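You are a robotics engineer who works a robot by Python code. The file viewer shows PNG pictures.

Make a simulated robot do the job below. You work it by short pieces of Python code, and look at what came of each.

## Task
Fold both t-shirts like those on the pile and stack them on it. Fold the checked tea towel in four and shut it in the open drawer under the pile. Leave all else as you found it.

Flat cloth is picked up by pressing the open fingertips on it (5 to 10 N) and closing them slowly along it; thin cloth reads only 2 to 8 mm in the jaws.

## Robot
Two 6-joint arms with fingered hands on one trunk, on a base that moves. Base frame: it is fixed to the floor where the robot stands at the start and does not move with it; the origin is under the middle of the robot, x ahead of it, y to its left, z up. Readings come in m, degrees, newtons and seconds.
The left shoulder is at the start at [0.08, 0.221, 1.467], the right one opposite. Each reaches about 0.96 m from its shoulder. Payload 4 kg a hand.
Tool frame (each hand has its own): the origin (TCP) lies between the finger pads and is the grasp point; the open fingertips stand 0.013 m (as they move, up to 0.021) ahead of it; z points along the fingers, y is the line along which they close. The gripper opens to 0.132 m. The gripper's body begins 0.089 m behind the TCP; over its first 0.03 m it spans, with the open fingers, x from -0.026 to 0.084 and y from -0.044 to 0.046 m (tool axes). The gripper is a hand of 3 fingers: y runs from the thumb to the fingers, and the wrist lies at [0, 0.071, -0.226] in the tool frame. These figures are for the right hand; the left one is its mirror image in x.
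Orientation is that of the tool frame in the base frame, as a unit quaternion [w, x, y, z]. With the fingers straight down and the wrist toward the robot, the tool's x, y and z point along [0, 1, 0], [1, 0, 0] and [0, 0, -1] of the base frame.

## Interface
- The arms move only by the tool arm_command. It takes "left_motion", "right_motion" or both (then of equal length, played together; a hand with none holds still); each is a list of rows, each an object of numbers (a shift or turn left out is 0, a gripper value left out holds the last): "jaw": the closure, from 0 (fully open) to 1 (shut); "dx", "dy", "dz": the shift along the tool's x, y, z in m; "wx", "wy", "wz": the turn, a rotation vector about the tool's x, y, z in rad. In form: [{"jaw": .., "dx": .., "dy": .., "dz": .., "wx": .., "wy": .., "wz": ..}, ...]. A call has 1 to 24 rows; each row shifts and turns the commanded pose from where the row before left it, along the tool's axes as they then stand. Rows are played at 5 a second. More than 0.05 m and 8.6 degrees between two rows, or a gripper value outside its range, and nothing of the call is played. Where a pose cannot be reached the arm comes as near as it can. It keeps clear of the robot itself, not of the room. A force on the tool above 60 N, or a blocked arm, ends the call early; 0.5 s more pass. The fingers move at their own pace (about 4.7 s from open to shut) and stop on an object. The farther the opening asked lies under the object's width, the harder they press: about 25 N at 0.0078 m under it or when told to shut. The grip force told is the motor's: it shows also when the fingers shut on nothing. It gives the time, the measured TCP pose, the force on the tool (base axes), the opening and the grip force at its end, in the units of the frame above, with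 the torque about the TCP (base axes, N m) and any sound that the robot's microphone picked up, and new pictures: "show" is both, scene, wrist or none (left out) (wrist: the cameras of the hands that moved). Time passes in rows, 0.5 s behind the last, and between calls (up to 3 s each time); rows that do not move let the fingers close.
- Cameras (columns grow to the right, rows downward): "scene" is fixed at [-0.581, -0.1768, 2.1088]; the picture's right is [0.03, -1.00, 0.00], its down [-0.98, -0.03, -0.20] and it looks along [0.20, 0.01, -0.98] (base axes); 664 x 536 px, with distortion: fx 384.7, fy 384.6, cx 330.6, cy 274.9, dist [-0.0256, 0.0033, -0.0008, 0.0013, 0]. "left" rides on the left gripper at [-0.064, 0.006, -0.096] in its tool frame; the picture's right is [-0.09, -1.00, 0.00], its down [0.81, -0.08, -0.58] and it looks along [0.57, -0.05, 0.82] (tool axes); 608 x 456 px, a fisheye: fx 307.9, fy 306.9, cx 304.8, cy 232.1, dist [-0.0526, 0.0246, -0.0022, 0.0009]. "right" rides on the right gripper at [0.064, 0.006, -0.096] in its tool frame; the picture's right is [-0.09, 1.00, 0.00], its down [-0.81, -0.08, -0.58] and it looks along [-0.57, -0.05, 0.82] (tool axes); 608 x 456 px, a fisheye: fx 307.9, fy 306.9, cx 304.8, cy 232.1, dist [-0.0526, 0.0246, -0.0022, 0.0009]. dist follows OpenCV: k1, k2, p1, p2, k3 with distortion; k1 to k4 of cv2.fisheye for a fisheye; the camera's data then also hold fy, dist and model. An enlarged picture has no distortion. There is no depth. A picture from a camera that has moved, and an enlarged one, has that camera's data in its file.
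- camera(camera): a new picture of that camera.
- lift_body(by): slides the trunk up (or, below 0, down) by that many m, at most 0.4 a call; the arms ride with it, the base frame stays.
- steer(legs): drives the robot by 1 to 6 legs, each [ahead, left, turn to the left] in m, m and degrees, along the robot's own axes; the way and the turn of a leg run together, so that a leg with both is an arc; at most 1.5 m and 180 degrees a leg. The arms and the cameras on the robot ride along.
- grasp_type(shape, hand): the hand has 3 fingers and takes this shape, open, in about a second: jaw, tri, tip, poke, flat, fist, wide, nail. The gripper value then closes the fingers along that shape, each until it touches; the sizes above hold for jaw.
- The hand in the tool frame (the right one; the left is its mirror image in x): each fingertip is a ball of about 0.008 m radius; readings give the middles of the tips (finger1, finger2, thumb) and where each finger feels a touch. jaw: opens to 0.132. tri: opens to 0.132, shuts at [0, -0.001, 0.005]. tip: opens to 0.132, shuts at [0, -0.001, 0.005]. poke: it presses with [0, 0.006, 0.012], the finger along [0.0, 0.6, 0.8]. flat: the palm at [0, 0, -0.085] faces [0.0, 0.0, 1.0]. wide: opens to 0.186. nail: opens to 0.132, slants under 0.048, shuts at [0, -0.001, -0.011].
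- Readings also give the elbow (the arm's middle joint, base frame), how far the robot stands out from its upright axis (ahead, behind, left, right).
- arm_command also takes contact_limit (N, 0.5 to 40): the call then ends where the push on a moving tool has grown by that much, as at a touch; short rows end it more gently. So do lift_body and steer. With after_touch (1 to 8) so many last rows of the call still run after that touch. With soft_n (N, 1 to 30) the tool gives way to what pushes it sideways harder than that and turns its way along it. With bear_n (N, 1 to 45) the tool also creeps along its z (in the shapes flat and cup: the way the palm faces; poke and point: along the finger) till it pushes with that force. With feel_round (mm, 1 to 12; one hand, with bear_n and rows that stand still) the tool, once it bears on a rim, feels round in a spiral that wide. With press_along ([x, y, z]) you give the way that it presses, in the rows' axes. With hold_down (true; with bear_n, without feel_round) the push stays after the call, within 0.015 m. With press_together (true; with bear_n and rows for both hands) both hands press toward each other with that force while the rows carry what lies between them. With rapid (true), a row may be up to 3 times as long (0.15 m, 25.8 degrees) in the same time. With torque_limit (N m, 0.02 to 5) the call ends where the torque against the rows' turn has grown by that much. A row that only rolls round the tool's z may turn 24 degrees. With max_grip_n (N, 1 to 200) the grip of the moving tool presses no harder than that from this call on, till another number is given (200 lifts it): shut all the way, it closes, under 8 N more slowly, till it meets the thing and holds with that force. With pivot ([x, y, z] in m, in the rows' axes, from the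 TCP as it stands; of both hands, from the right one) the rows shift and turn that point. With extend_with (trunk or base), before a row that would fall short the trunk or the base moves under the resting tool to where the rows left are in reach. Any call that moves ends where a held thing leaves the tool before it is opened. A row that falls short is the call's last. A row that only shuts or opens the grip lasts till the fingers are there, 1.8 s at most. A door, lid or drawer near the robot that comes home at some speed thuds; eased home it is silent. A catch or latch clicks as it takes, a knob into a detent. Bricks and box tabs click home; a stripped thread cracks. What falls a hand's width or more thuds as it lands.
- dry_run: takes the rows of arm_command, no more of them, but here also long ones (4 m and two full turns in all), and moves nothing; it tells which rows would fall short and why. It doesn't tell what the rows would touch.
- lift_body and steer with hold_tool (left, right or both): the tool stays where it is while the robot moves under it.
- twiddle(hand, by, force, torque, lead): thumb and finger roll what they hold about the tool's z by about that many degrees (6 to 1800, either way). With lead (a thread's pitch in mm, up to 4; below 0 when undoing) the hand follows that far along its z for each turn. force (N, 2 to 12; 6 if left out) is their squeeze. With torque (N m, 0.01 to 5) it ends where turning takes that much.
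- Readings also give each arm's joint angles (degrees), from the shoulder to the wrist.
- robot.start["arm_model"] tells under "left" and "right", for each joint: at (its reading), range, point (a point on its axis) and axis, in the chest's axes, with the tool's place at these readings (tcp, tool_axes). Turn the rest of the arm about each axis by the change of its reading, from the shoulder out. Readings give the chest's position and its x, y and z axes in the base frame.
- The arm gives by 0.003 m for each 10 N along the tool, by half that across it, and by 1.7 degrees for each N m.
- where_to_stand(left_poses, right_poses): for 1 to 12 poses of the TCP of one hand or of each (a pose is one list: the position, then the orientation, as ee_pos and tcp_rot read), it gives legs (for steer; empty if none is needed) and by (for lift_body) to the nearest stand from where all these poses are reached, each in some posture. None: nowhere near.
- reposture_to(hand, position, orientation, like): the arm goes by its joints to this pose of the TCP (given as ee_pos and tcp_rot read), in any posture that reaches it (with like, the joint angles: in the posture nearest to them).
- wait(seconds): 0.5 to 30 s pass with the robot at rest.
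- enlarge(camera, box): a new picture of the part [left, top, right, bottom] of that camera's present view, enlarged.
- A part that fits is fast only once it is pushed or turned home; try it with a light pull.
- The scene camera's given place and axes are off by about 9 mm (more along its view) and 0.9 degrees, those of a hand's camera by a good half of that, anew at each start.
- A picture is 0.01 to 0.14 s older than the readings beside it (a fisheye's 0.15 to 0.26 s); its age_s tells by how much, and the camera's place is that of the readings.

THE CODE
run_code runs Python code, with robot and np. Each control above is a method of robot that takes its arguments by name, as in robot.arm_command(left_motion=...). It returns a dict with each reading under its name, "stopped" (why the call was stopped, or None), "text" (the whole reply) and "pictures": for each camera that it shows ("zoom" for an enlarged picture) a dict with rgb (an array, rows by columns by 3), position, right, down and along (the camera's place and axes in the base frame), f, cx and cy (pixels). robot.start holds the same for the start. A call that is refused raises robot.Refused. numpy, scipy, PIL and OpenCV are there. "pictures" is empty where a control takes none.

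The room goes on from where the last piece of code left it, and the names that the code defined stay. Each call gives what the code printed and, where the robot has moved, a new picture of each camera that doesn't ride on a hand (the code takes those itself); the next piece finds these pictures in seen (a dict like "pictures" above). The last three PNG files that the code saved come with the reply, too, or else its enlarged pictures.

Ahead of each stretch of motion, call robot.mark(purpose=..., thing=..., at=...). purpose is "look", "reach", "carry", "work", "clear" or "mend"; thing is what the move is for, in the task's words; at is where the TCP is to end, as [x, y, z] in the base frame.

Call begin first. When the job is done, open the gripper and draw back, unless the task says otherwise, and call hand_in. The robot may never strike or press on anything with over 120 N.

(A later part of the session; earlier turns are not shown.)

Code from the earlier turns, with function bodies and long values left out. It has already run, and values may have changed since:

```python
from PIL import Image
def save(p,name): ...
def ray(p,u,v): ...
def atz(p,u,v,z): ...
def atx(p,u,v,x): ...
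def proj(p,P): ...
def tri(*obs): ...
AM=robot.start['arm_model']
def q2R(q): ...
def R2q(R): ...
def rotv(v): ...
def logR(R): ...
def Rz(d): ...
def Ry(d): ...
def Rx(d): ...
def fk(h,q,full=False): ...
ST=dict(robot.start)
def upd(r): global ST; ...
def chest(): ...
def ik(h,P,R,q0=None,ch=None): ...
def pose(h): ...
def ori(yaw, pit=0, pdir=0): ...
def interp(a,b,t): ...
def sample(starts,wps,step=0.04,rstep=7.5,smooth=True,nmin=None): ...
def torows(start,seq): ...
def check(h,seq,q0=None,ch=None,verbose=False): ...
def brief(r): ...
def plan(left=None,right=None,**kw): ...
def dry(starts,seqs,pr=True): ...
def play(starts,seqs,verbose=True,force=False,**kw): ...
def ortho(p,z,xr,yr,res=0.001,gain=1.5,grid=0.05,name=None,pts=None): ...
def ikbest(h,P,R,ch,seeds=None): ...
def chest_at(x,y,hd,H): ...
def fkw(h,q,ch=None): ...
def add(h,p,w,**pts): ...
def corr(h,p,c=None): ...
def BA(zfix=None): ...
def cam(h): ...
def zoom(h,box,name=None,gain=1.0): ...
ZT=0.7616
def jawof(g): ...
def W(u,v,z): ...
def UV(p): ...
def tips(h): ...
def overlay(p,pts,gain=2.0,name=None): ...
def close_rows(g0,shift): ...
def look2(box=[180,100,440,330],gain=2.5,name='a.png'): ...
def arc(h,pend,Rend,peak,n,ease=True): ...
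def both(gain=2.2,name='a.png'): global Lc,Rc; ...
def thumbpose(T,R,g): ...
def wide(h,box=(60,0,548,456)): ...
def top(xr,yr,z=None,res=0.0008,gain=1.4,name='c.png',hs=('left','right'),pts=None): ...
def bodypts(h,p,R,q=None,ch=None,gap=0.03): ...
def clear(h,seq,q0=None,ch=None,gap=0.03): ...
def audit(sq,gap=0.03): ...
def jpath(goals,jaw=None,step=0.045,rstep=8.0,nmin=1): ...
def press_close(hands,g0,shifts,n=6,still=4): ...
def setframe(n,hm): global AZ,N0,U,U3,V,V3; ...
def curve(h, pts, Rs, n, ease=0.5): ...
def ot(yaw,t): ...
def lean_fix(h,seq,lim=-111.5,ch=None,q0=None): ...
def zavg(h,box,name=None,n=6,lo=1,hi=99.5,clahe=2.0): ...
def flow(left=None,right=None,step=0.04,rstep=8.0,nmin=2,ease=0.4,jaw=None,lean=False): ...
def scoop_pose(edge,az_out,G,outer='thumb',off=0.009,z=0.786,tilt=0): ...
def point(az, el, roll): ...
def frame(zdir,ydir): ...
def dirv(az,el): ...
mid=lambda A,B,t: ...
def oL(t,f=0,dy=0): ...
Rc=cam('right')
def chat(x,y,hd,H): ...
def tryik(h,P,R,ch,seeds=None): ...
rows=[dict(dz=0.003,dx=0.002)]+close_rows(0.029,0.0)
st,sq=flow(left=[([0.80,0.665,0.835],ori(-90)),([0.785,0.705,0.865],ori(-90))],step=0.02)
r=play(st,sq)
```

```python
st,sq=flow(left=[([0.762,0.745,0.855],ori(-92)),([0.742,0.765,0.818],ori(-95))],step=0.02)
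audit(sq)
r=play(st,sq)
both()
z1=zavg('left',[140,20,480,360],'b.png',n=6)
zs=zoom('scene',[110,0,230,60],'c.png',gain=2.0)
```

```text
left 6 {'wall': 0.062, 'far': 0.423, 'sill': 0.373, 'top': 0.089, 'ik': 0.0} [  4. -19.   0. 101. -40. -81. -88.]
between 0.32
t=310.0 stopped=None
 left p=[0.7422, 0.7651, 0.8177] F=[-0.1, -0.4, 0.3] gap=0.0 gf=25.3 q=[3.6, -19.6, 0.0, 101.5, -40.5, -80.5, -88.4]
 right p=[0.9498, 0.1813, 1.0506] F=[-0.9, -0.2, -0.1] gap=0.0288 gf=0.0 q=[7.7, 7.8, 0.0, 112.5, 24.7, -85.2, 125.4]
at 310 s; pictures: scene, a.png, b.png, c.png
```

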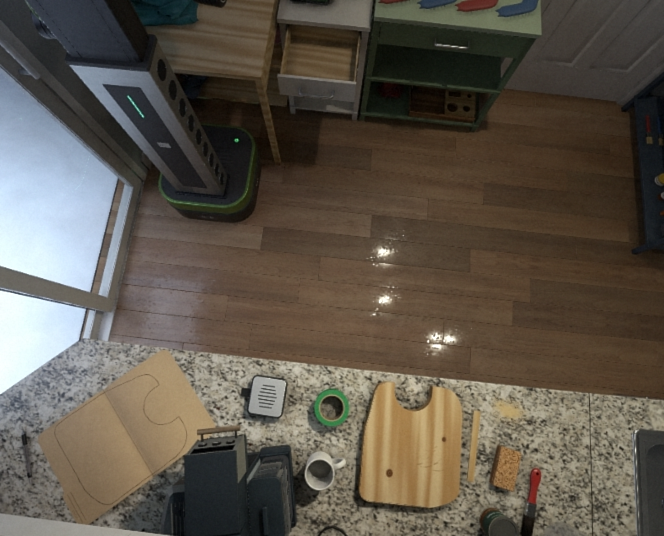

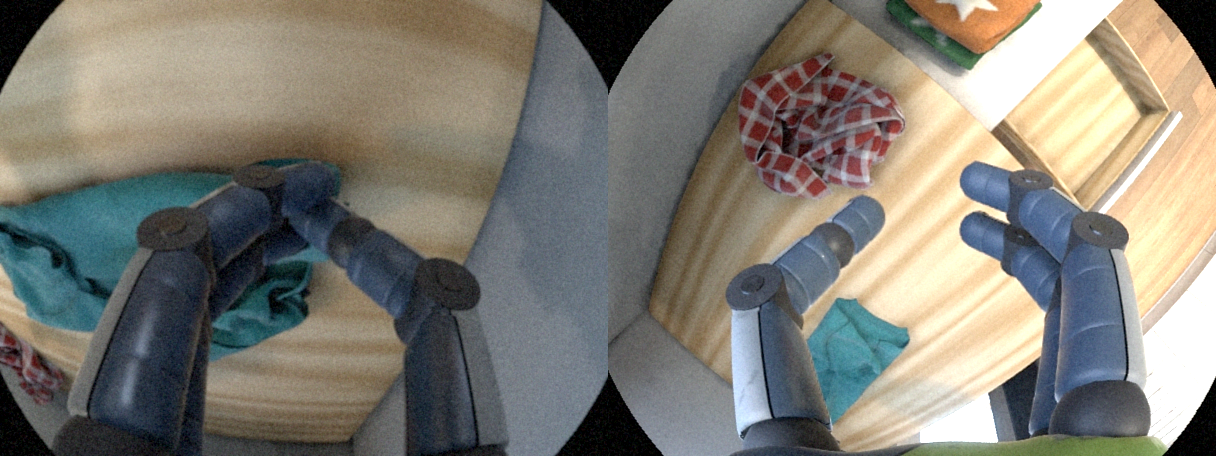

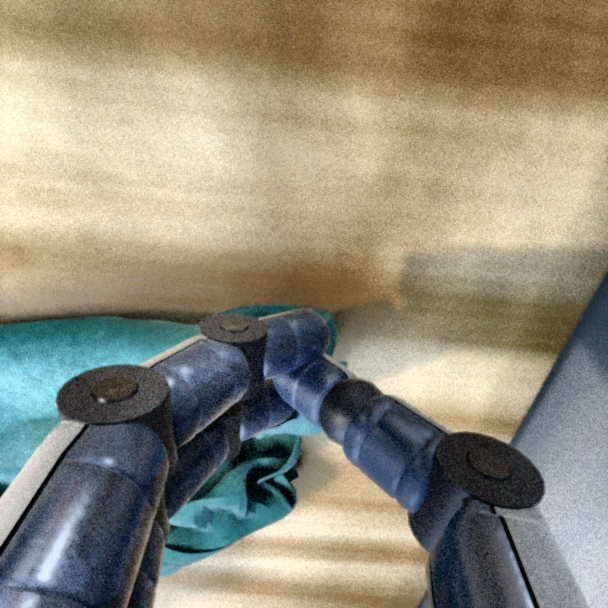

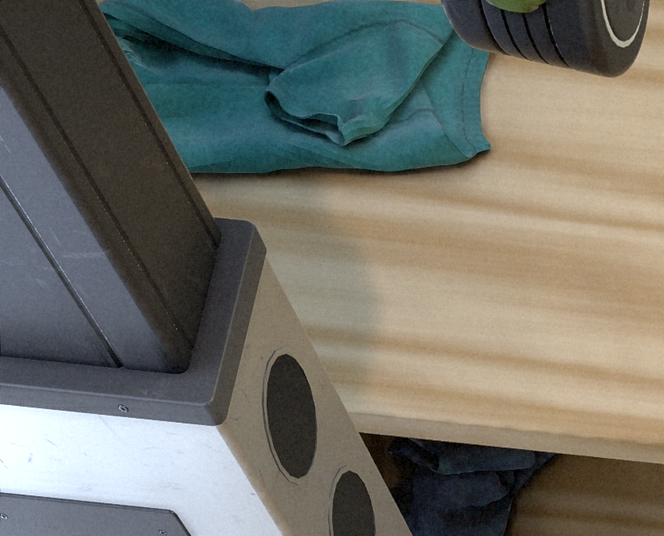

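```python
st,sq=flow(left=[([0.727,0.764,0.788],ori(-95))],step=0.02)
sq['left']+= [[sq['left'][-1][0],sq['left'][-1][1],jawof(0.035)]]
r=play(st,sq)
robot.mark(purpose='mend',thing='teal t-shirt: draw the far hem corner out flat',at=[0.88,0.72,0.79])
st,sq=flow(left=[([0.724,0.768,0.83],ori(-95)),([0.76,0.76,0.885],ori(-92)),([0.835,0.735,0.90],ori(-90))],jaw={'left':0.07},step=0.035)
audit(sq)
r=play(st,sq)
zA=zavg('left',[170,20,410,260],'a.png',n=12,clahe=2.5)
p=cam('left');im=ortho(p,ZT+0.012,(0.68,1.0),(0.38,0.85),res=0.0006,gain=2.5,name='c.png')
```

```text
t=311.5 stopped=None
 left p=[0.7269, 0.7643, 0.7877] F=[-0.2, -0.1, 0.5] gap=0.0363 gf=0.0 q=[3.4, -20.5, 0.0, 96.8, -41.2, -76.5, -84.6]
 right p=[0.9497, 0.1813, 1.0507] F=[-1.0, -1.0, -0.4] gap=0.0288 gf=0.1 q=[7.7, 7.8, 0.0, 112.5, 24.7, -85.2, 125.4]
left 7 {'wall': 0.061, 'far': 0.367, 'sill': 0.317, 'top': 0.082, 'ik': 0.0} [ -1.  -6.   0. 103. -40. -99. -91.]
between 0.312
t=313.6 stopped=None
 left p=[0.8351, 0.7347, 0.9001] F=[-0.5, 0.0, 0.3] gap=0.0691 gf=0.2 q=[-1.5, -5.9, 0.0, 103.5, -40.5, -99.2, -90.7]
 right p=[0.9496, 0.1813, 1.0508] F=[-0.7, 0.0, -0.6] gap=0.0288 gf=0.0 q=[7.7, 7.7, 0.0, 112.7, 24.7, -85.2, 125.4]
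at 314 s; pictures: scene, a.png, c.png
```

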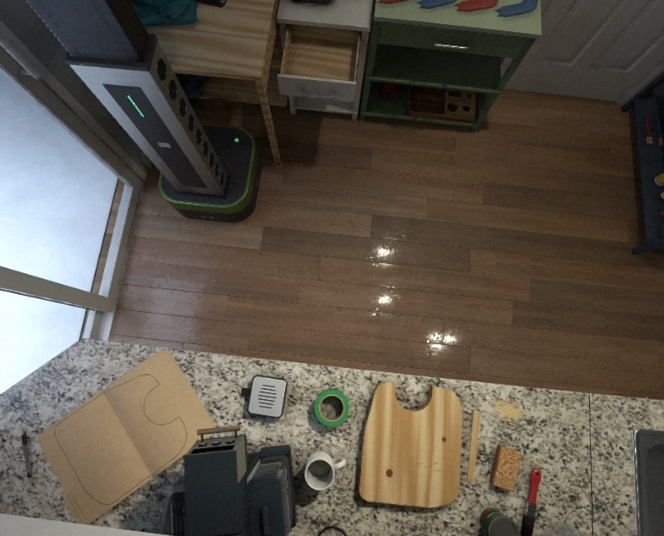

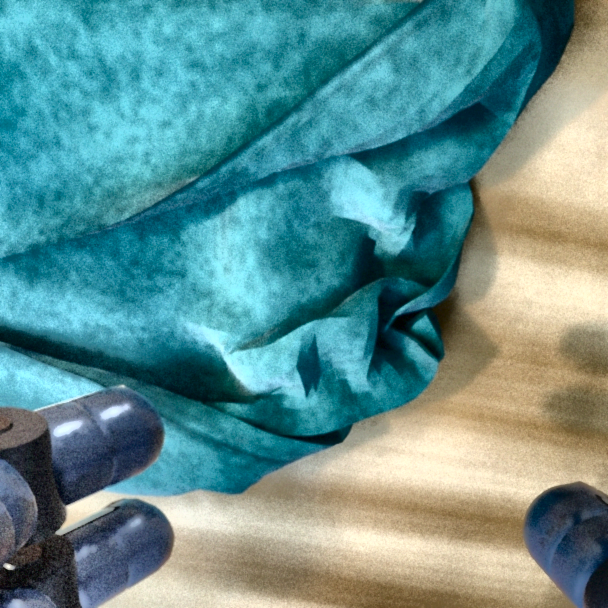

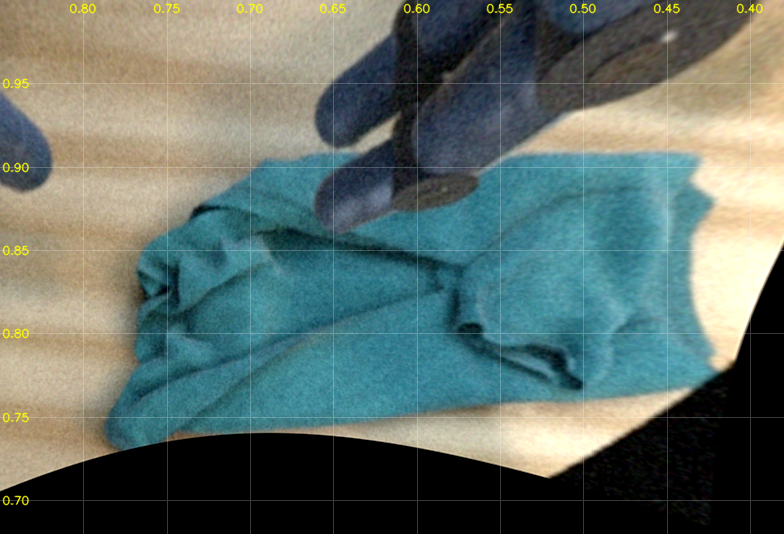

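```python
st,sq=flow(left=[([0.885,0.735,0.865],ori(-158))],jaw={'left':0.06},step=0.035)
audit(sq);print(check('left',sq['left']))
r=play(st,sq)
zB=zavg('left',[170,50,400,280],'a.png',n=12,clahe=2.5)
p=cam('left');im=ortho(p,ZT+0.012,(0.72,0.98),(0.58,0.84),res=0.0004,gain=2.5,name='c.png',grid=0.02)
```

```text
left 11 {'wall': 0.066, 'far': 0.309, 'sill': 0.29, 'top': 0.136, 'ik': 0.0} [   6.   -8.    0.  100.  -16.  -54. -155.]
between 0.313
(0.0, np.float64(7.5), array([   6.,   -8.,    0.,  100.,  -16.,  -54., -155.]), array([  -2.,   -8.,    0.,  100.,  -40.,  -96., -155.]), array([  6.,  -6.,   0., 103., -16., -54., -94.]))
t=316.3 stopped=None
 left p=[0.8853, 0.7348, 0.8649] F=[-0.8, -0.2, 0.5] gap=0.0598 gf=0.1 q=[6.3, -8.2, 0.0, 99.9, -14.8, -54.4, -156.0]
 right p=[0.9499, 0.1814, 1.0506] F=[-0.8, 0.0, -0.3] gap=0.0288 gf=0.0 q=[7.7, 7.8, 0.0, 112.6, 24.7, -85.2, 125.4]
at 316 s; pictures: scene, a.png, c.png
```

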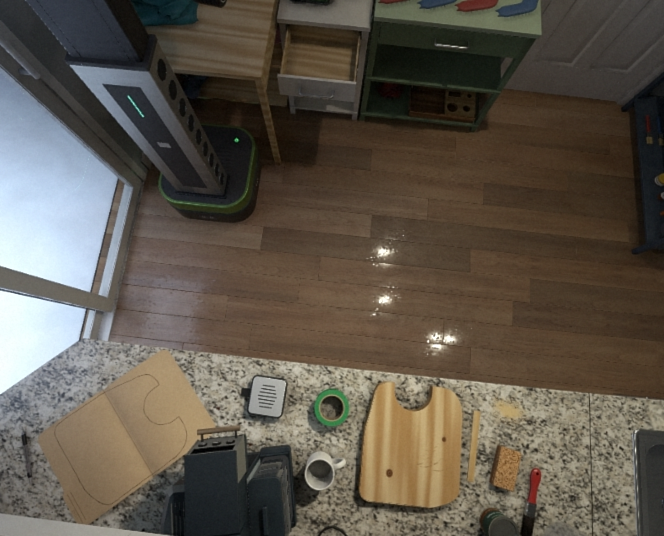

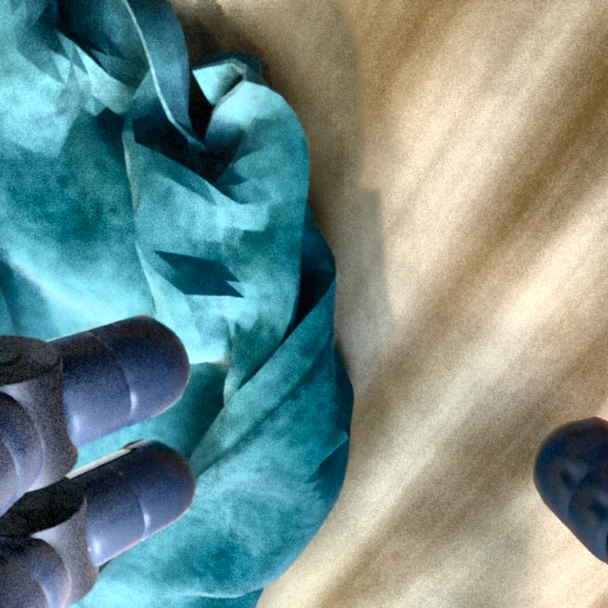

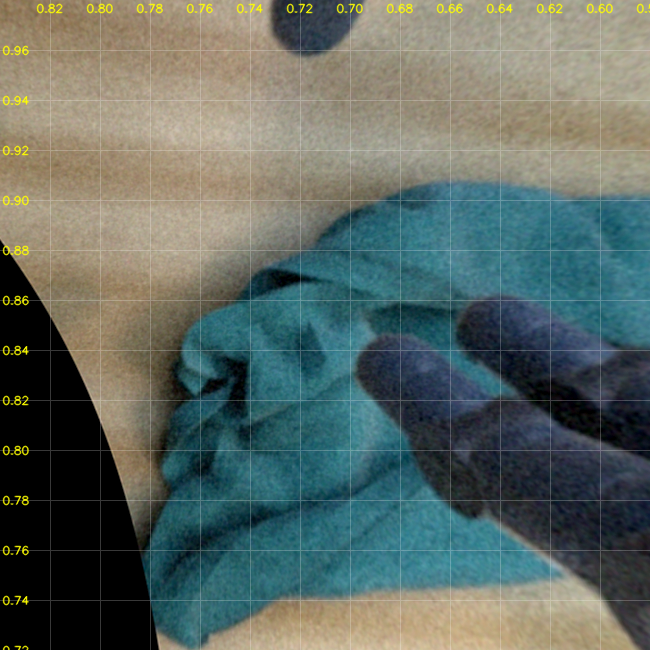

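```python
zC=zavg('left',[235,105,345,215],'a.png',n=16,clahe=3)
pairs={'turn':((350,430),(334,280)),'dark diamond':((310,345),(165,255)),'hem bump':((443,355),(245,60)),'farfold':((245,490),(345,470))}
for k,(a,b) in pairs.items(): print(k,tri((zA,*a),(zB,*b)))
for uv in [(334,280),(305,215),(350,400),(225,405),(262,590)]:
    print(uv,[atz(zB,*uv,z).round(3).tolist() for z in(0.765,0.78,0.795)])
```

```text
turn (array([0.8716, 0.7355, 0.776 ]), [0.0027, 0.0027])
dark diamond (array([0.8325, 0.7214, 0.7883]), [0.002, 0.002])
hem bump (array([0.8343, 0.7691, 0.7801]), [0.0015, 0.0015])
farfold (array([0.8941, 0.6953, 0.7974]), [0.0055, 0.0055])
(334, 280) [[0.875, 0.73, 0.765], [0.873, 0.735, 0.78], [0.872, 0.739, 0.795]]
(305, 215) [[0.86, 0.743, 0.765], [0.859, 0.746, 0.78], [0.859, 0.75, 0.795]]
(350, 400) [[0.897, 0.697, 0.765], [0.893, 0.704, 0.78], [0.89, 0.711, 0.795]]
(225, 405) [[0.86, 0.676, 0.765], [0.86, 0.685, 0.78], [0.86, 0.693, 0.795]]
(262, 590) [[0.904, 0.602, 0.765], [0.9, 0.617, 0.78], [0.896, 0.631, 0.795]]
at 316 s; pictures: a.png
```

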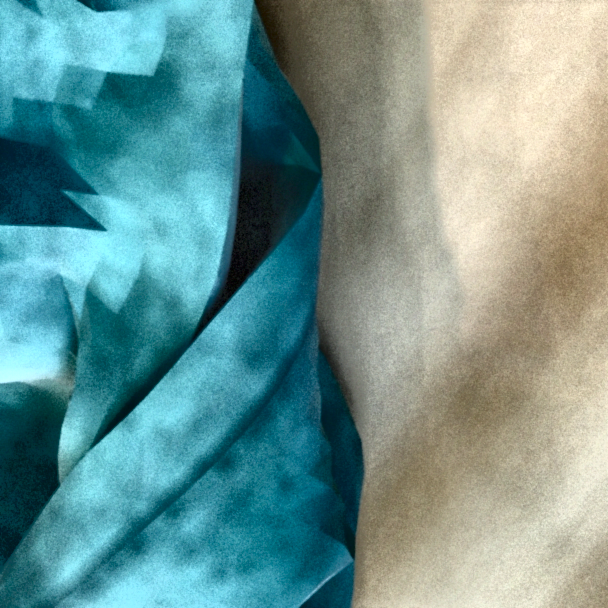

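```python
st,sq=flow(left=[([0.882,0.735,0.815],ori(-120)),([0.878,0.732,0.780],ori(-114))],jaw={'left':0.024},step=0.03)
audit(sq)
r=play(st,sq)
z1=zavg('left',[225,100,405,280],'a.png',n=8)
print(tips('left'))
```

```text
left 8 {'wall': 0.067, 'far': 0.311, 'sill': 0.286, 'top': 0.051, 'ik': 0.0} [ -1.  -1.   0.  77. -41. -67. -96.]
between 0.307
t=318.3 stopped=None
 left p=[0.8783, 0.7326, 0.7801] F=[0.0, 0.3, 2.0] gap=0.0239 gf=0.1 q=[-0.7, -0.8, 0.0, 77.8, -41.1, -67.7, -96.2]
 right p=[0.9498, 0.1813, 1.0507] F=[-0.7, 0.0, -0.7] gap=0.0288 gf=0.0 q=[7.7, 7.7, 0.0, 112.7, 24.7, -85.2, 125.4]
[[0.8601 0.7195 0.7752]
 [0.8817 0.7096 0.775 ]
 [0.8873 0.7516 0.776 ]]
at 318 s; pictures: scene, a.png
```

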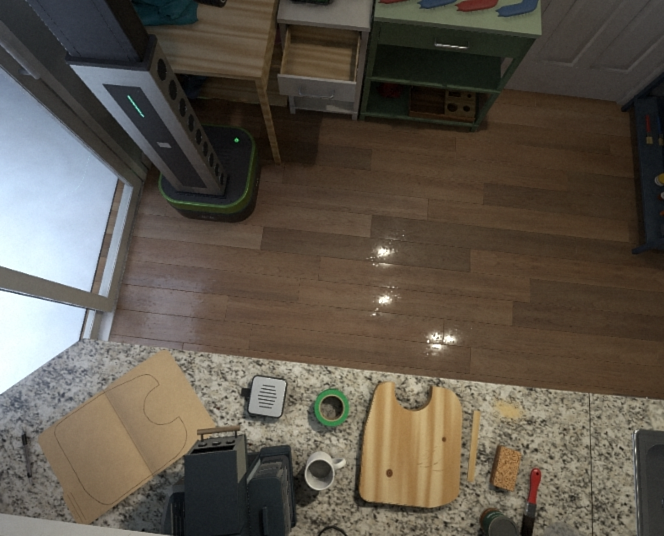

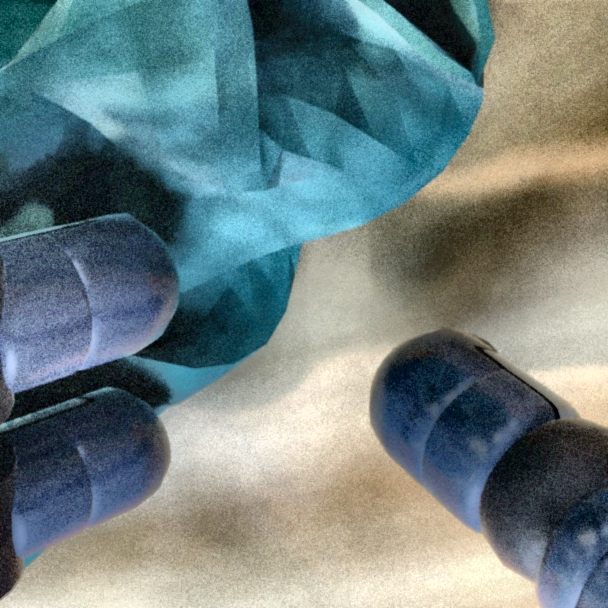

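```python
r=press_close(['left'],0.024,{'left':0.013},n=6,still=5)
print(tips('left'),ST['left_fingertips'])
p0,_=pose('left')
st,sq=flow(left=[(p0+[0.005,0.006,0.025],ori(-114)),([0.905,0.742,0.825],ori(-114))],step=0.02)
r=play(st,sq)
z1=zavg('left',[160,20,460,320],'a.png',n=8)
```

```text
t=321.3 stopped=None
 left p=[0.8733, 0.7199, 0.778] F=[-0.1, -0.9, 4.5] gap=0.0 gf=25.1 q=[-2.7, -1.1, 0.0, 77.7, -41.3, -68.7, -94.4]
 right p=[0.9493, 0.1806, 1.0508] F=[-0.8, 0.1, -0.6] gap=0.0288 gf=0.1 q=[7.8, 7.8, 0.0, 112.6, 24.7, -85.2, 125.4]
[[0.8612 0.7222 0.7727]
 [0.8831 0.7121 0.7733]
 [0.8747 0.7237 0.7741]] [[-0.012, 0.0028, 0.0053], [0.0121, 0.0032, 0.0047], [-0.0002, -0.004, 0.0039]]
t=322.9 stopped=None
 left p=[0.9043, 0.7426, 0.8229] F=[-0.4, 0.3, 0.2] gap=0.0 gf=5.2 q=[1.2, 1.2, 0.0, 83.0, -39.0, -71.7, -103.1]
 right p=[0.9498, 0.1811, 1.051] F=[-1.2, -0.4, -0.9] gap=0.0288 gf=0.0 q=[7.8, 7.7, 0.0, 112.8, 24.7, -85.3, 125.4]
at 323 s; pictures: scene, a.png
```

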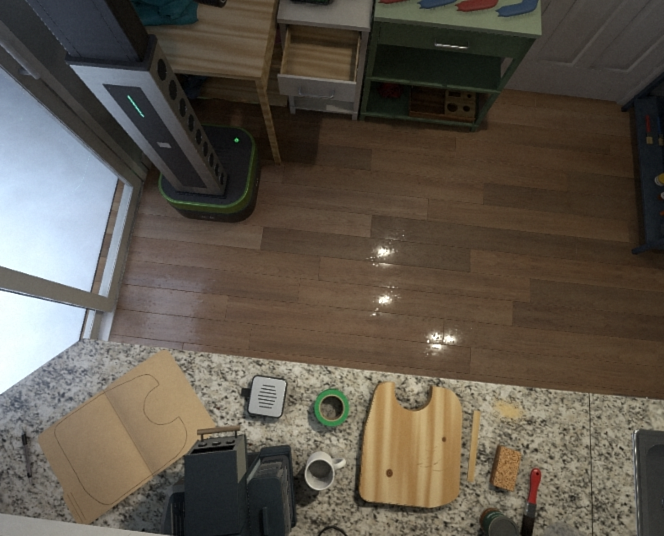

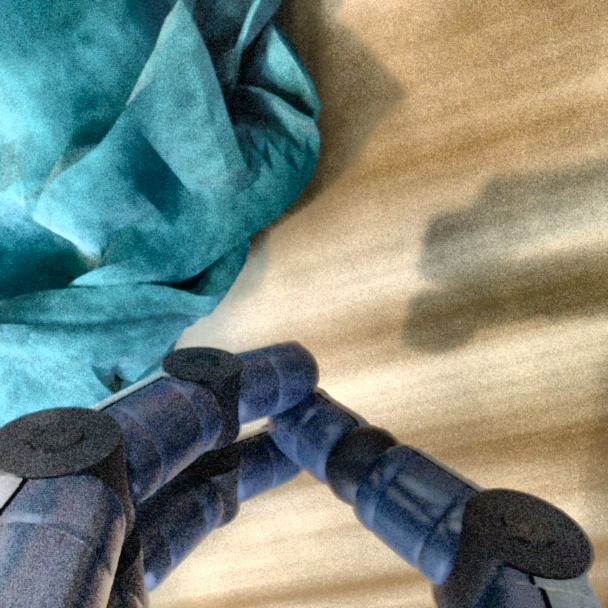

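```python
P,R=scoop_pose((0.906,0.672),15,0.024,off=0.009,z=0.786)
print(P,R.round(2))
for nm,Pq,Rq in [('grip',P,R),('top',(0.875,0.66,0.85),ori(-165,25,90)),('down',(0.885,0.672,0.79),ori(-165,28,90)),('top',(0.875,0.66,0.85),ori(-155,25,90))]:
    print(nm,ik('left',Pq,Rq,[0,0,0,85,-20,-55,-150]))
robot.mark(purpose='mend',thing='teal t-shirt: free the tucked-under far hem corner',at=P.tolist())
st,sq=flow(left=[([P[0],P[1]+0.012,0.845],ori(-160)),(P+[0,0,0.045],R)],jaw={'left':0.026},step=0.03)
audit(sq)
r=play(st,sq)
z1=zavg('left',[170,20,440,290],'a.png',n=8)
p=cam('left');im=ortho(p,ZT+0.012,(0.76,0.98),(0.58,0.80),res=0.0004,gain=2.5,name='c.png',grid=0.02)
```

```text
[0.8944 0.6689 0.786 ] [[ 0.26 -0.97  0.  ]
 [-0.97 -0.26  0.  ]
 [ 0.    0.   -1.  ]]
grip (array([  -3.8576,   -4.2413,    0.    ,   82.392 ,  -21.5372,  -42.4231, -146.0419]), 1.466263353961014e-11)
top (array([ -21.313 ,   -4.1048,    0.    ,   88.3096,  -49.8981,  -65.0221, -134.7216]), 3.321148430663094e-10)
down (array([ -20.3546,    0.573 ,    0.    ,   71.6465,  -57.3257,  -58.333 , -125.1662]), 9.016380181751195e-13)
top (array([ -22.5554,   -2.6539,    0.    ,   85.9554,  -54.7578,  -70.4256, -123.7943]), 9.186278685396546e-09)
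left 8 {'wall': 0.084, 'far': 0.293, 'sill': 0.265, 'top': 0.101, 'ik': 0.0} [  -4.   -6.    0.   92.  -19.  -50. -150.]
between 0.307
t=325.6 stopped=None
 left p=[0.8951, 0.6688, 0.8312] F=[-0.3, 0.1, 0.7] gap=0.0276 gf=0.0 q=[-4.0, -6.2, 0.0, 92.2, -19.5, -49.6, -149.0]
 right p=[0.9497, 0.181, 1.0509] F=[-0.8, -0.3, -0.5] gap=0.0288 gf=0.0 q=[7.8, 7.8, 0.0, 112.7, 24.7, -85.2, 125.4]
at 326 s; pictures: scene, a.png, c.png
```

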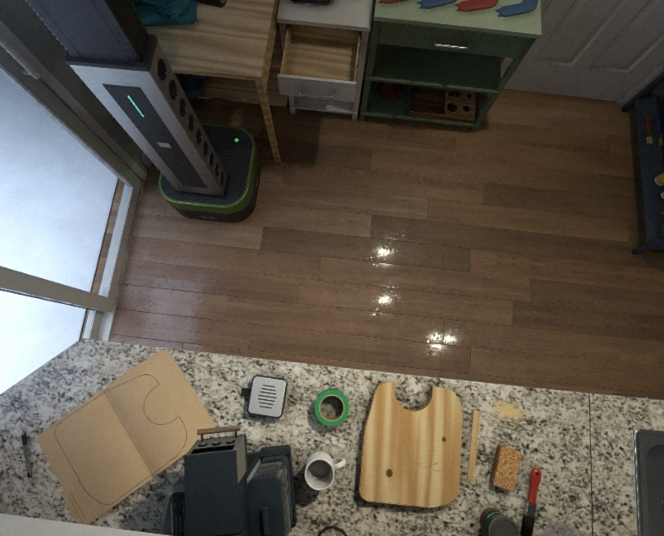

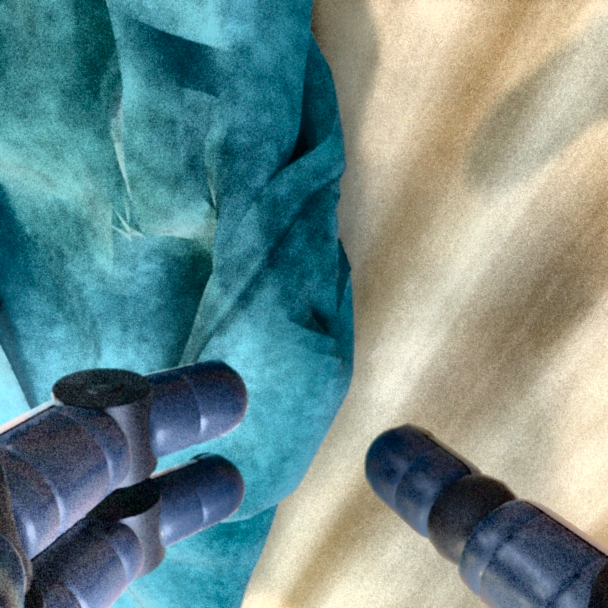

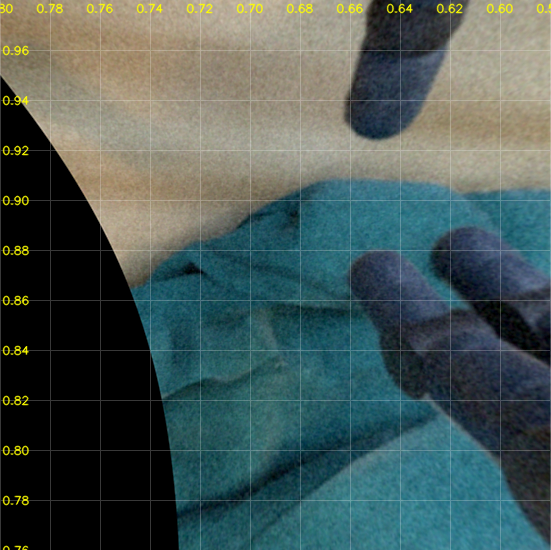

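```python
R=ori(-165,3,195)
st,sq=flow(left=[([0.8925,0.671,0.786],R)],step=0.02)
r=play(st,sq)
r=upd(robot.arm_command(left_motion=[{}]*6,bear_n=7.5));brief(r);print(tips('left'))
z1=zavg('left',[225,100,405,280],'b.png',n=6)
r=press_close(['left'],0.0276,{'left':0.008},n=7.5,still=1)
print(ST['left_fingertips'])
p0,_=pose('left')
st,sq=flow(left=[(p0+[0.0,-0.002,0.03],ori(-165,5,90)),([0.882,0.658,0.85],ori(-163,24,90))],step=0.02)
audit(sq)
r=play(st,sq)
z1=zavg('left',[130,10,460,320],'a.png',n=8)
```

```text
t=326.8 stopped=None
 left p=[0.8921, 0.6709, 0.7861] F=[0.0, -0.2, 0.6] gap=0.0276 gf=0.0 q=[-2.7, -3.3, 0.0, 82.2, -18.0, -45.2, -149.6]
 right p=[0.9496, 0.181, 1.051] F=[-1.0, -0.3, -0.7] gap=0.0288 gf=0.0 q=[7.8, 7.7, 0.0, 112.7, 24.7, -85.3, 125.4]
t=328.1 stopped=None
 left p=[0.8916, 0.6708, 0.7771] F=[-0.9, 0.0, 6.9] gap=0.0273 gf=0.1 q=[-2.7, -2.8, 0.0, 79.9, -18.4, -43.7, -148.9]
 right p=[0.9491, 0.1808, 1.051] F=[-0.9, -0.2, -0.4] gap=0.0288 gf=0.0 q=[7.8, 7.7, 0.0, 112.6, 24.7, -85.2, 125.4]
[[0.868  0.677  0.7733]
 [0.8747 0.6536 0.7732]
 [0.9122 0.6768 0.7715]]
t=330.3 stopped=None
 left p=[0.8856, 0.6691, 0.7749] F=[1.9, 0.6, 8.3] gap=0.0102 gf=25.2 q=[-3.2, -3.8, 0.0, 80.6, -19.2, -43.1, -148.0]
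 right p=[0.9495, 0.1809, 1.0508] F=[-0.8, -0.6, -0.8] gap=0.0288 gf=0.0 q=[7.8, 7.8, 0.0, 112.6, 24.7, -85.2, 125.4]
[[-0.0125, 0.0065, 0.0014], [0.0119, 0.0059, 0.0017], [-0.0006, -0.0058, -0.0011]]
left 5 {'wall': 0.134, 'far': 0.3, 'sill': 0.286, 'top': 0.061, 'ik': 0.0} [ -21.   -3.    0.   87.  -50.  -65. -133.]
between 0.272
t=332.3 stopped=None
 left p=[0.8804, 0.6579, 0.8475] F=[-0.1, 0.8, -0.4] gap=0.0093 gf=25.5 q=[-21.0, -3.5, 0.0, 87.5, -50.1, -65.1, -132.6]
 right p=[0.9497, 0.1808, 1.0508] F=[-0.6, -0.7, -0.4] gap=0.0288 gf=0.1 q=[7.8, 7.7, 0.0, 112.7, 24.7, -85.3, 125.4]
at 333 s; pictures: scene, b.png, a.png
```

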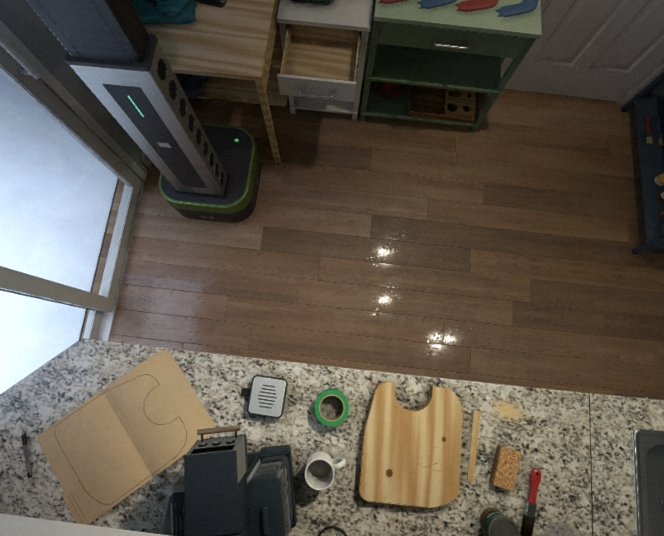

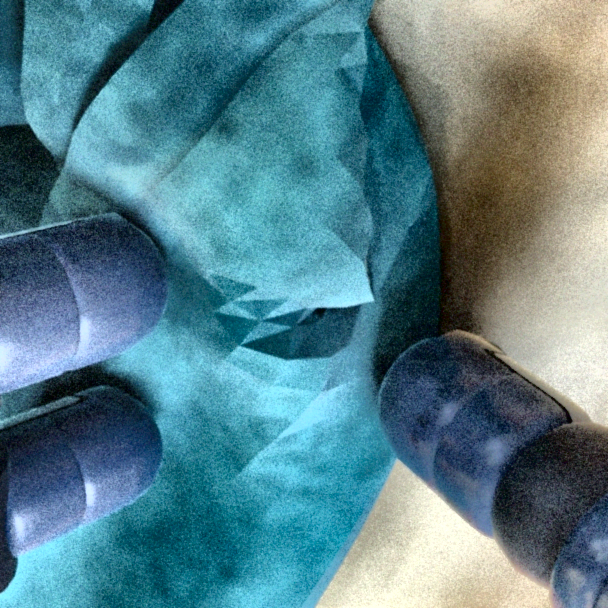

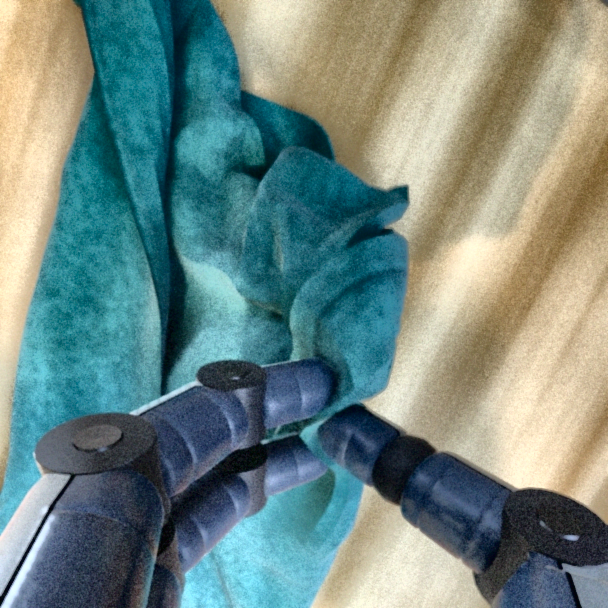

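```python
zA=zavg('left',[235,50,385,200],'a.png',n=12,clahe=2.5)
both(name='b.png')
zs=zoom('scene',[110,0,230,60],'c.png',gain=2.0)
```

```text
at 333 s; pictures: a.png, b.png, c.png
```

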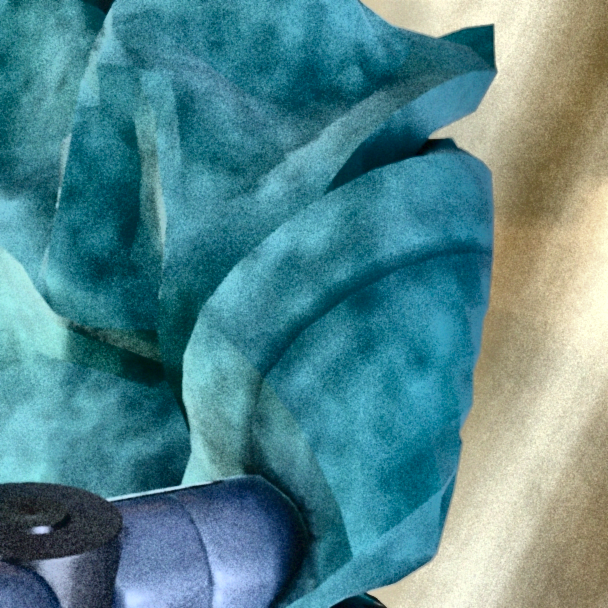

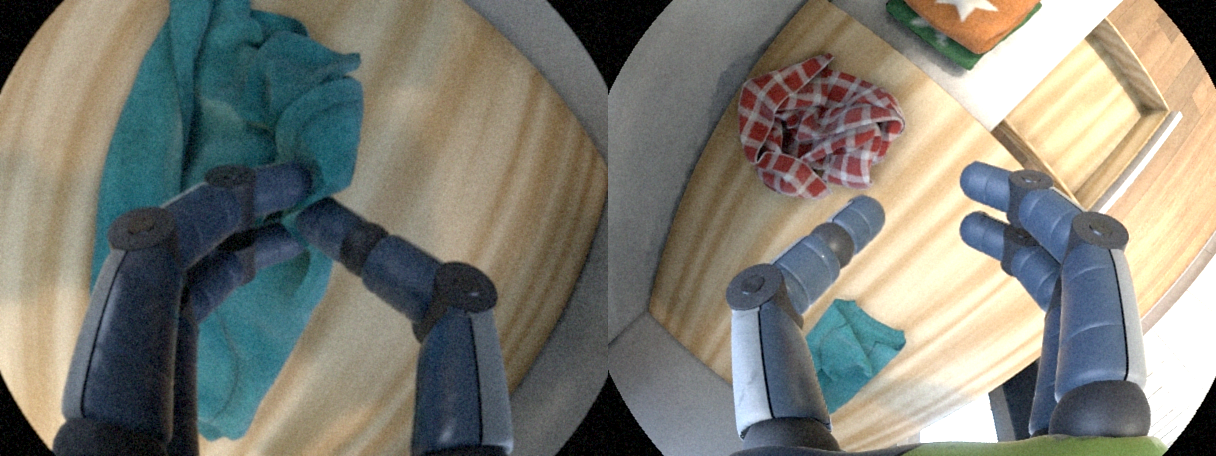

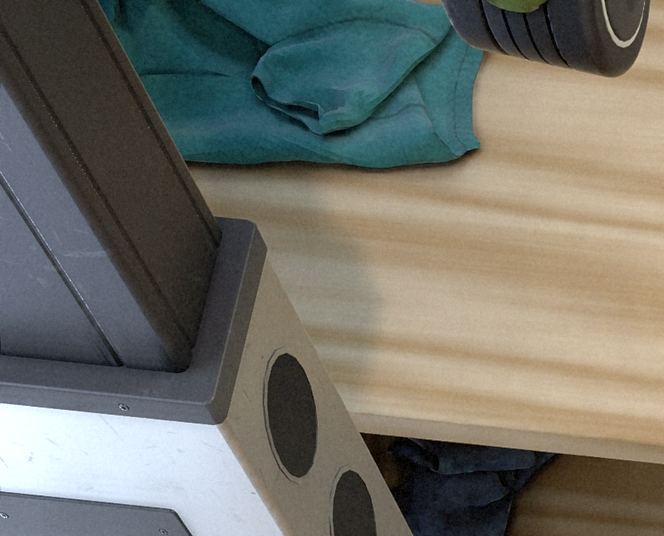

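```python
cpos=np.array([0.064,0.006,-0.096]);cal=np.array([-0.57,-0.05,0.82]);cdn=np.array([-0.81,-0.08,-0.58]);crt=np.array([-0.09,1,0])
def imgpt(P,R,X):
    d=R.T@(np.array(X)-P)-cpos;a=np.array([d@crt,d@cdn,d@cal]);th=np.arctan2(np.hypot(a[0],a[1]),a[2]);k=308*th/np.hypot(a[0],a[1])
    return np.array([304.8+a[0]*k,232+a[1]*k]),np.linalg.norm(d)
T=np.array([0.90,0.70,0.80]);res=[]
q0=ST['right_joint angles'];lb=bodypts('left',*pose('left'),np.array(ST['left_joint angles']))
for x in(0.98,1.02,1.06):
  for y in(0.48,0.54,0.60):
    for z in(0.86,0.90,0.95):
      for yaw in(-110,-130,-150):
        for t,pd in[(0,0),(15,90),(30,90),(30,60),(25,120)]:
            P=np.array([x,y,z]);R=ori(yaw,t,pd);uv,d=imgpt(P,R,T)
            if abs(uv[0]-304)>70 or uv[1]>330: continue
            q,e=ik('right',P,R,q0)
            if e>1e-3 or q[5]<-110 or q[6]>168 or q[3]<15: continue
            B=bodypts('right',P,R,q,None,0.1);dd=min(np.linalg.norm(a-b)-r-s for a,r in B for b,s in lb)
            res.append((round(d,3),x,y,z,yaw,t,pd,uv.round(),round(dd,3),q.round()))
res.sort(key=lambda a:a[0])
for a in res[:25]: print(a)
```

```text
(np.float64(0.247), 0.98, 0.6, 0.86, -130, 0, 0, array([287., 315.]), np.float64(0.002), array([-35.,  32.,   0.,  46.,  18., -40., 152.]))
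(np.float64(0.251), 0.98, 0.6, 0.86, -110, 15, 90, array([256., 276.]), np.float64(0.027), array([-28.,  31.,   0.,  43.,  56., -48., 107.]))
(np.float64(0.251), 0.98, 0.6, 0.86, -110, 30, 60, array([279., 293.]), np.float64(0.007), array([-27.,  20.,   0.,  53.,  78., -41.,  82.]))
(np.float64(0.251), 0.98, 0.6, 0.86, -130, 30, 60, array([331., 292.]), np.float64(-0.001), array([-29.,  17.,   0.,  57.,  76., -27., 101.]))
(np.float64(0.253), 0.98, 0.6, 0.86, -130, 15, 90, array([304., 282.]), np.float64(0.019), array([-30.,  27.,   0.,  50.,  43., -38., 135.]))
(np.float64(0.253), 0.98, 0.6, 0.86, -150, 30, 90, array([365., 240.]), np.float64(0.029), array([-28.,  23.,   0.,  52.,  53., -28., 146.]))
(np.float64(0.255), 0.98, 0.6, 0.86, -150, 25, 120, array([338., 238.]), np.float64(0.036), array([-28.,  33.,   0.,  39.,  39., -38., 160.]))
(np.float64(0.256), 0.98, 0.6, 0.86, -110, 30, 90, array([284., 251.]), np.float64(0.041), array([-23.,  31.,   0.,  36.,  81., -52.,  87.]))
(np.float64(0.256), 0.98, 0.6, 0.86, -130, 30, 90, array([325., 251.]), np.float64(0.037), array([-25.,  25.,   0.,  46.,  74., -39., 111.]))
(np.float64(0.257), 0.98, 0.6, 0.86, -130, 25, 120, array([299., 242.]), np.float64(0.053), array([-26.,  38.,   0.,  29.,  60., -44., 124.]))
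(np.float64(0.27), 1.02, 0.6, 0.86, -130, 30, 60, array([360., 323.]), np.float64(0.029), array([-27.,  25.,   0.,  45.,  84., -28.,  91.]))
(np.float64(0.271), 1.02, 0.6, 0.86, -110, 30, 60, array([297., 329.]), np.float64(0.038), array([-25.,  29.,   0.,  38.,  84., -42.,  73.]))
(np.float64(0.272), 0.98, 0.6, 0.9, -110, 0, 0, array([239., 269.]), np.float64(0.033), array([-33.,  32.,   0.,  52.,  30., -56., 129.]))
(np.float64(0.273), 0.98, 0.6, 0.9, -150, 30, 90, array([370., 199.]), np.float64(0.03), array([-28.,  20.,   0.,  63.,  43., -34., 158.]))
(np.float64(0.274), 0.98, 0.6, 0.9, -130, 0, 0, array([289., 280.]), np.float64(0.021), array([-35.,  29.,   0.,  57.,  16., -49., 155.]))
(np.float64(0.274), 0.98, 0.6, 0.9, -130, 30, 60, array([350., 259.]), np.float64(0.005), array([-29.,  15.,   0.,  68.,  61., -30., 117.]))
(np.float64(0.275), 1.02, 0.6, 0.86, -130, 15, 90, array([336., 304.]), np.float64(0.041), array([-28.,  37.,   0.,  32.,  52., -34., 123.]))
(np.float64(0.276), 0.98, 0.6, 0.9, -110, 15, 90, array([271., 242.]), np.float64(0.039), array([-28.,  27.,   0.,  55.,  50., -54., 116.]))
(np.float64(0.276), 0.98, 0.6, 0.9, -110, 30, 60, array([304., 266.]), np.float64(0.013), array([-27.,  17.,   0.,  64.,  70., -44.,  94.]))
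(np.float64(0.277), 0.98, 0.6, 0.9, -110, 25, 120, array([276., 199.]), np.float64(0.066), array([-24.,  38.,   0.,  35.,  63., -60., 110.]))
(np.float64(0.277), 0.98, 0.6, 0.9, -130, 15, 90, array([312., 246.]), np.float64(0.031), array([-30.,  24.,   0.,  61.,  37., -44., 143.]))
(np.float64(0.277), 0.98, 0.6, 0.9, -130, 30, 90, array([339., 214.]), np.float64(0.042), array([-25.,  22.,   0.,  58.,  64., -42., 124.]))
(np.float64(0.277), 1.02, 0.6, 0.86, -130, 30, 90, array([355., 275.]), np.float64(0.065), array([-24.,  38.,   0.,  23.,  86., -38.,  95.]))
(np.float64(0.278), 0.98, 0.6, 0.9, -110, 30, 90, array([305., 220.]), np.float64(0.05), array([-23.,  26.,   0.,  51.,  73., -55.,  99.]))
(np.float64(0.278), 0.98, 0.6, 0.9, -130, 25, 120, array([305., 203.]), np.float64(0.048), array([-26.,  32.,   0.,  46.,  51., -51., 137.]))
at 333 s; pictures: none, as the robot has not moved
```

```python
robot.mark(purpose='look',thing='teal t-shirt: the hanging far hem corner',at=[1.02,0.55,0.90])
st,sq=flow(right=[([1.0,0.36,1.0],ori(-132,15,70)),([1.02,0.55,0.90],ori(-125,28,100))],jaw={'right':0.09},step=0.045)
audit(sq,0.09);print(check('right',sq['right']))
r=play(st,sq)
r=upd(robot.wait(seconds=0.5))
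both()
c=proj(Rc,np.array([[0.88,0.70,0.80]]))[0];print(c)
zr=zavg('right',[int(c[0]-80),int(c[1]-80),int(c[0]+80),int(c[1]+80)],'b.png',n=12)
```

```text
right 11 {'wall': 0.281, 'far': 0.129, 'sill': 0.081, 'top': 0.139, 'ik': 0.0} [-18.  32.   0.  44.  66. -52. 115.]
between 0.108
(0.0, np.float64(10.4), array([-18.,  32.,   0.,  44.,  66., -52., 115.]), array([-18.,   9.,   0.,  44.,  27., -84., 115.]), array([  6.,  32.,   0., 110.,  66., -52., 133.]))
t=335.9 stopped=None
 left p=[0.8802, 0.6587, 0.8463] F=[-0.1, 0.7, -0.4] gap=0.0093 gf=25.1 q=[-21.0, -3.6, 0.0, 87.5, -50.1, -65.0, -132.4]
 right p=[1.0201, 0.551, 0.8997] F=[1.0, -1.3, 1.9] gap=0.0908 gf=0.1 q=[-18.5, 31.2, 0.0, 45.1, 65.6, -52.4, 115.5]
[323.3602 252.0139]
at 336 s; pictures: scene, a.png, b.png
```

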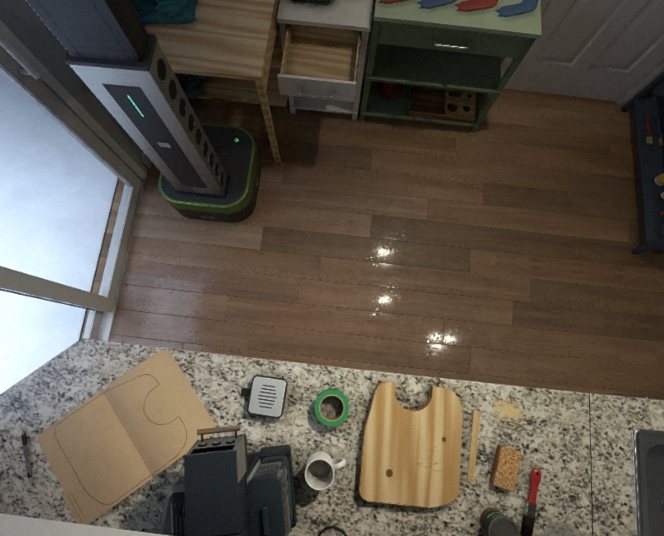

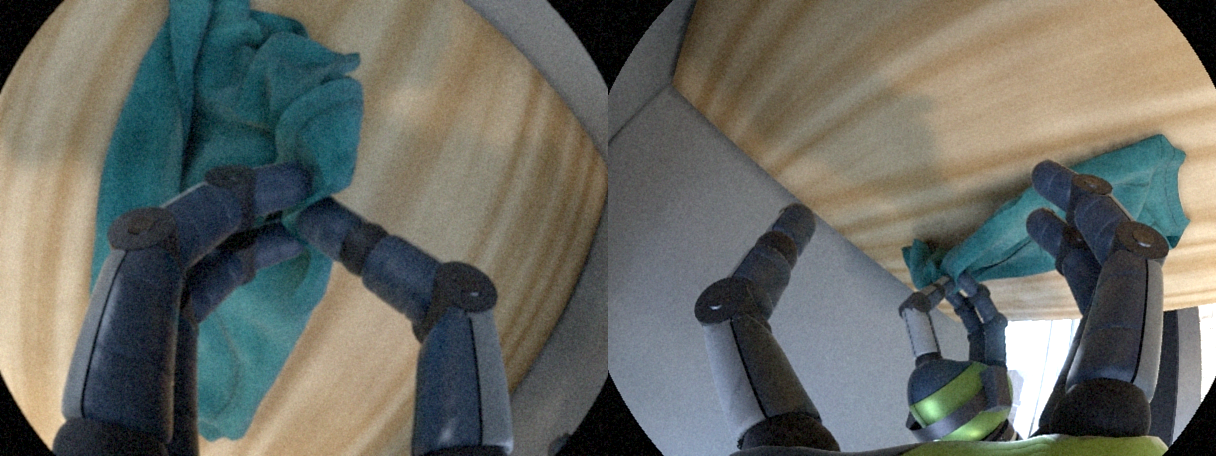

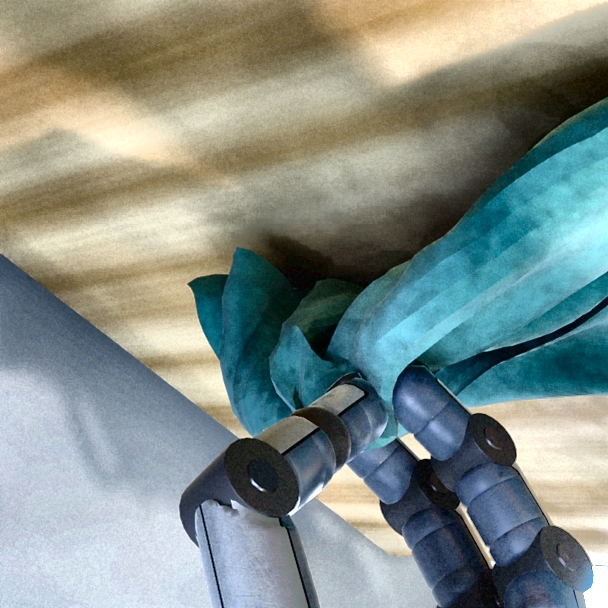

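```python
zr2=zavg('right',[280,220,360,300],'b.png',n=16,clahe=2.5)
Image.open('b.png').rotate(180).save('b.png')
print(tri((zA,495,40),(zr,190,283)))
for z in(0.765,0.78,0.795,0.81):
    X=atz(zr,238,248,z);print(z,X.round(3),proj(zA,X[None])[0].round())
```

```text
(array([0.8859, 0.7516, 0.7899]), [0.0008, 0.0008])
0.765 [0.871 0.75  0.765] [363.  74.]
0.78 [0.887 0.729 0.78 ] [422. 212.]
0.795 [0.902 0.708 0.795] [488. 363.]
0.81 [0.918 0.687 0.81 ] [559. 528.]
at 336 s; pictures: b.png
```

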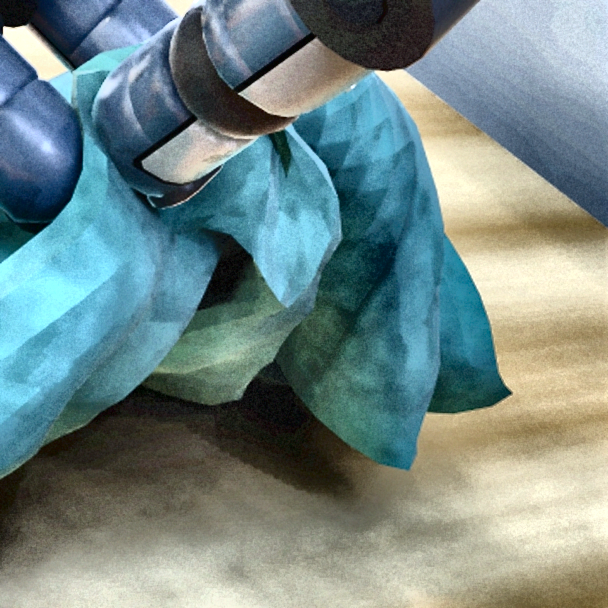

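```python
robot.mark(purpose='mend',thing='teal t-shirt: lay the freed far corner in the open',at=[0.872,0.636,0.79])
st,sq=flow(left=[([0.882,0.657,0.828],ori(-163,26,90)),([0.876,0.643,0.805],ori(-163,24,90)),([0.874,0.638,0.792],ori(-163,20,90))],step=0.012)
audit(sq,0.09)
r=play(st,sq)
zA=zavg('left',[220,30,420,230],'a.png',n=10,clahe=2.5)
zr2=zavg('right',[280,190,390,300],'b.png',n=12,clahe=2.5)
Image.open('b.png').rotate(180).save('b.png')
```

```text
left 8 {'wall': 0.149, 'far': 0.292, 'sill': 0.288, 'top': 0.049, 'ik': 0.0} [ -22.   -1.    0.   77.  -51.  -59. -123.]
between 0.089
t=338.5 stopped=None
 left p=[0.8736, 0.6383, 0.7923] F=[-0.2, 0.6, 0.6] gap=0.0093 gf=24.8 q=[-22.5, -1.6, 0.0, 77.2, -50.7, -59.6, -123.4]
 right p=[1.0204, 0.5503, 0.9] F=[0.7, -1.2, 1.6] gap=0.0908 gf=0.1 q=[-18.4, 31.3, 0.0, 45.0, 65.8, -52.4, 115.4]
at 339 s; pictures: scene, a.png, b.png
```

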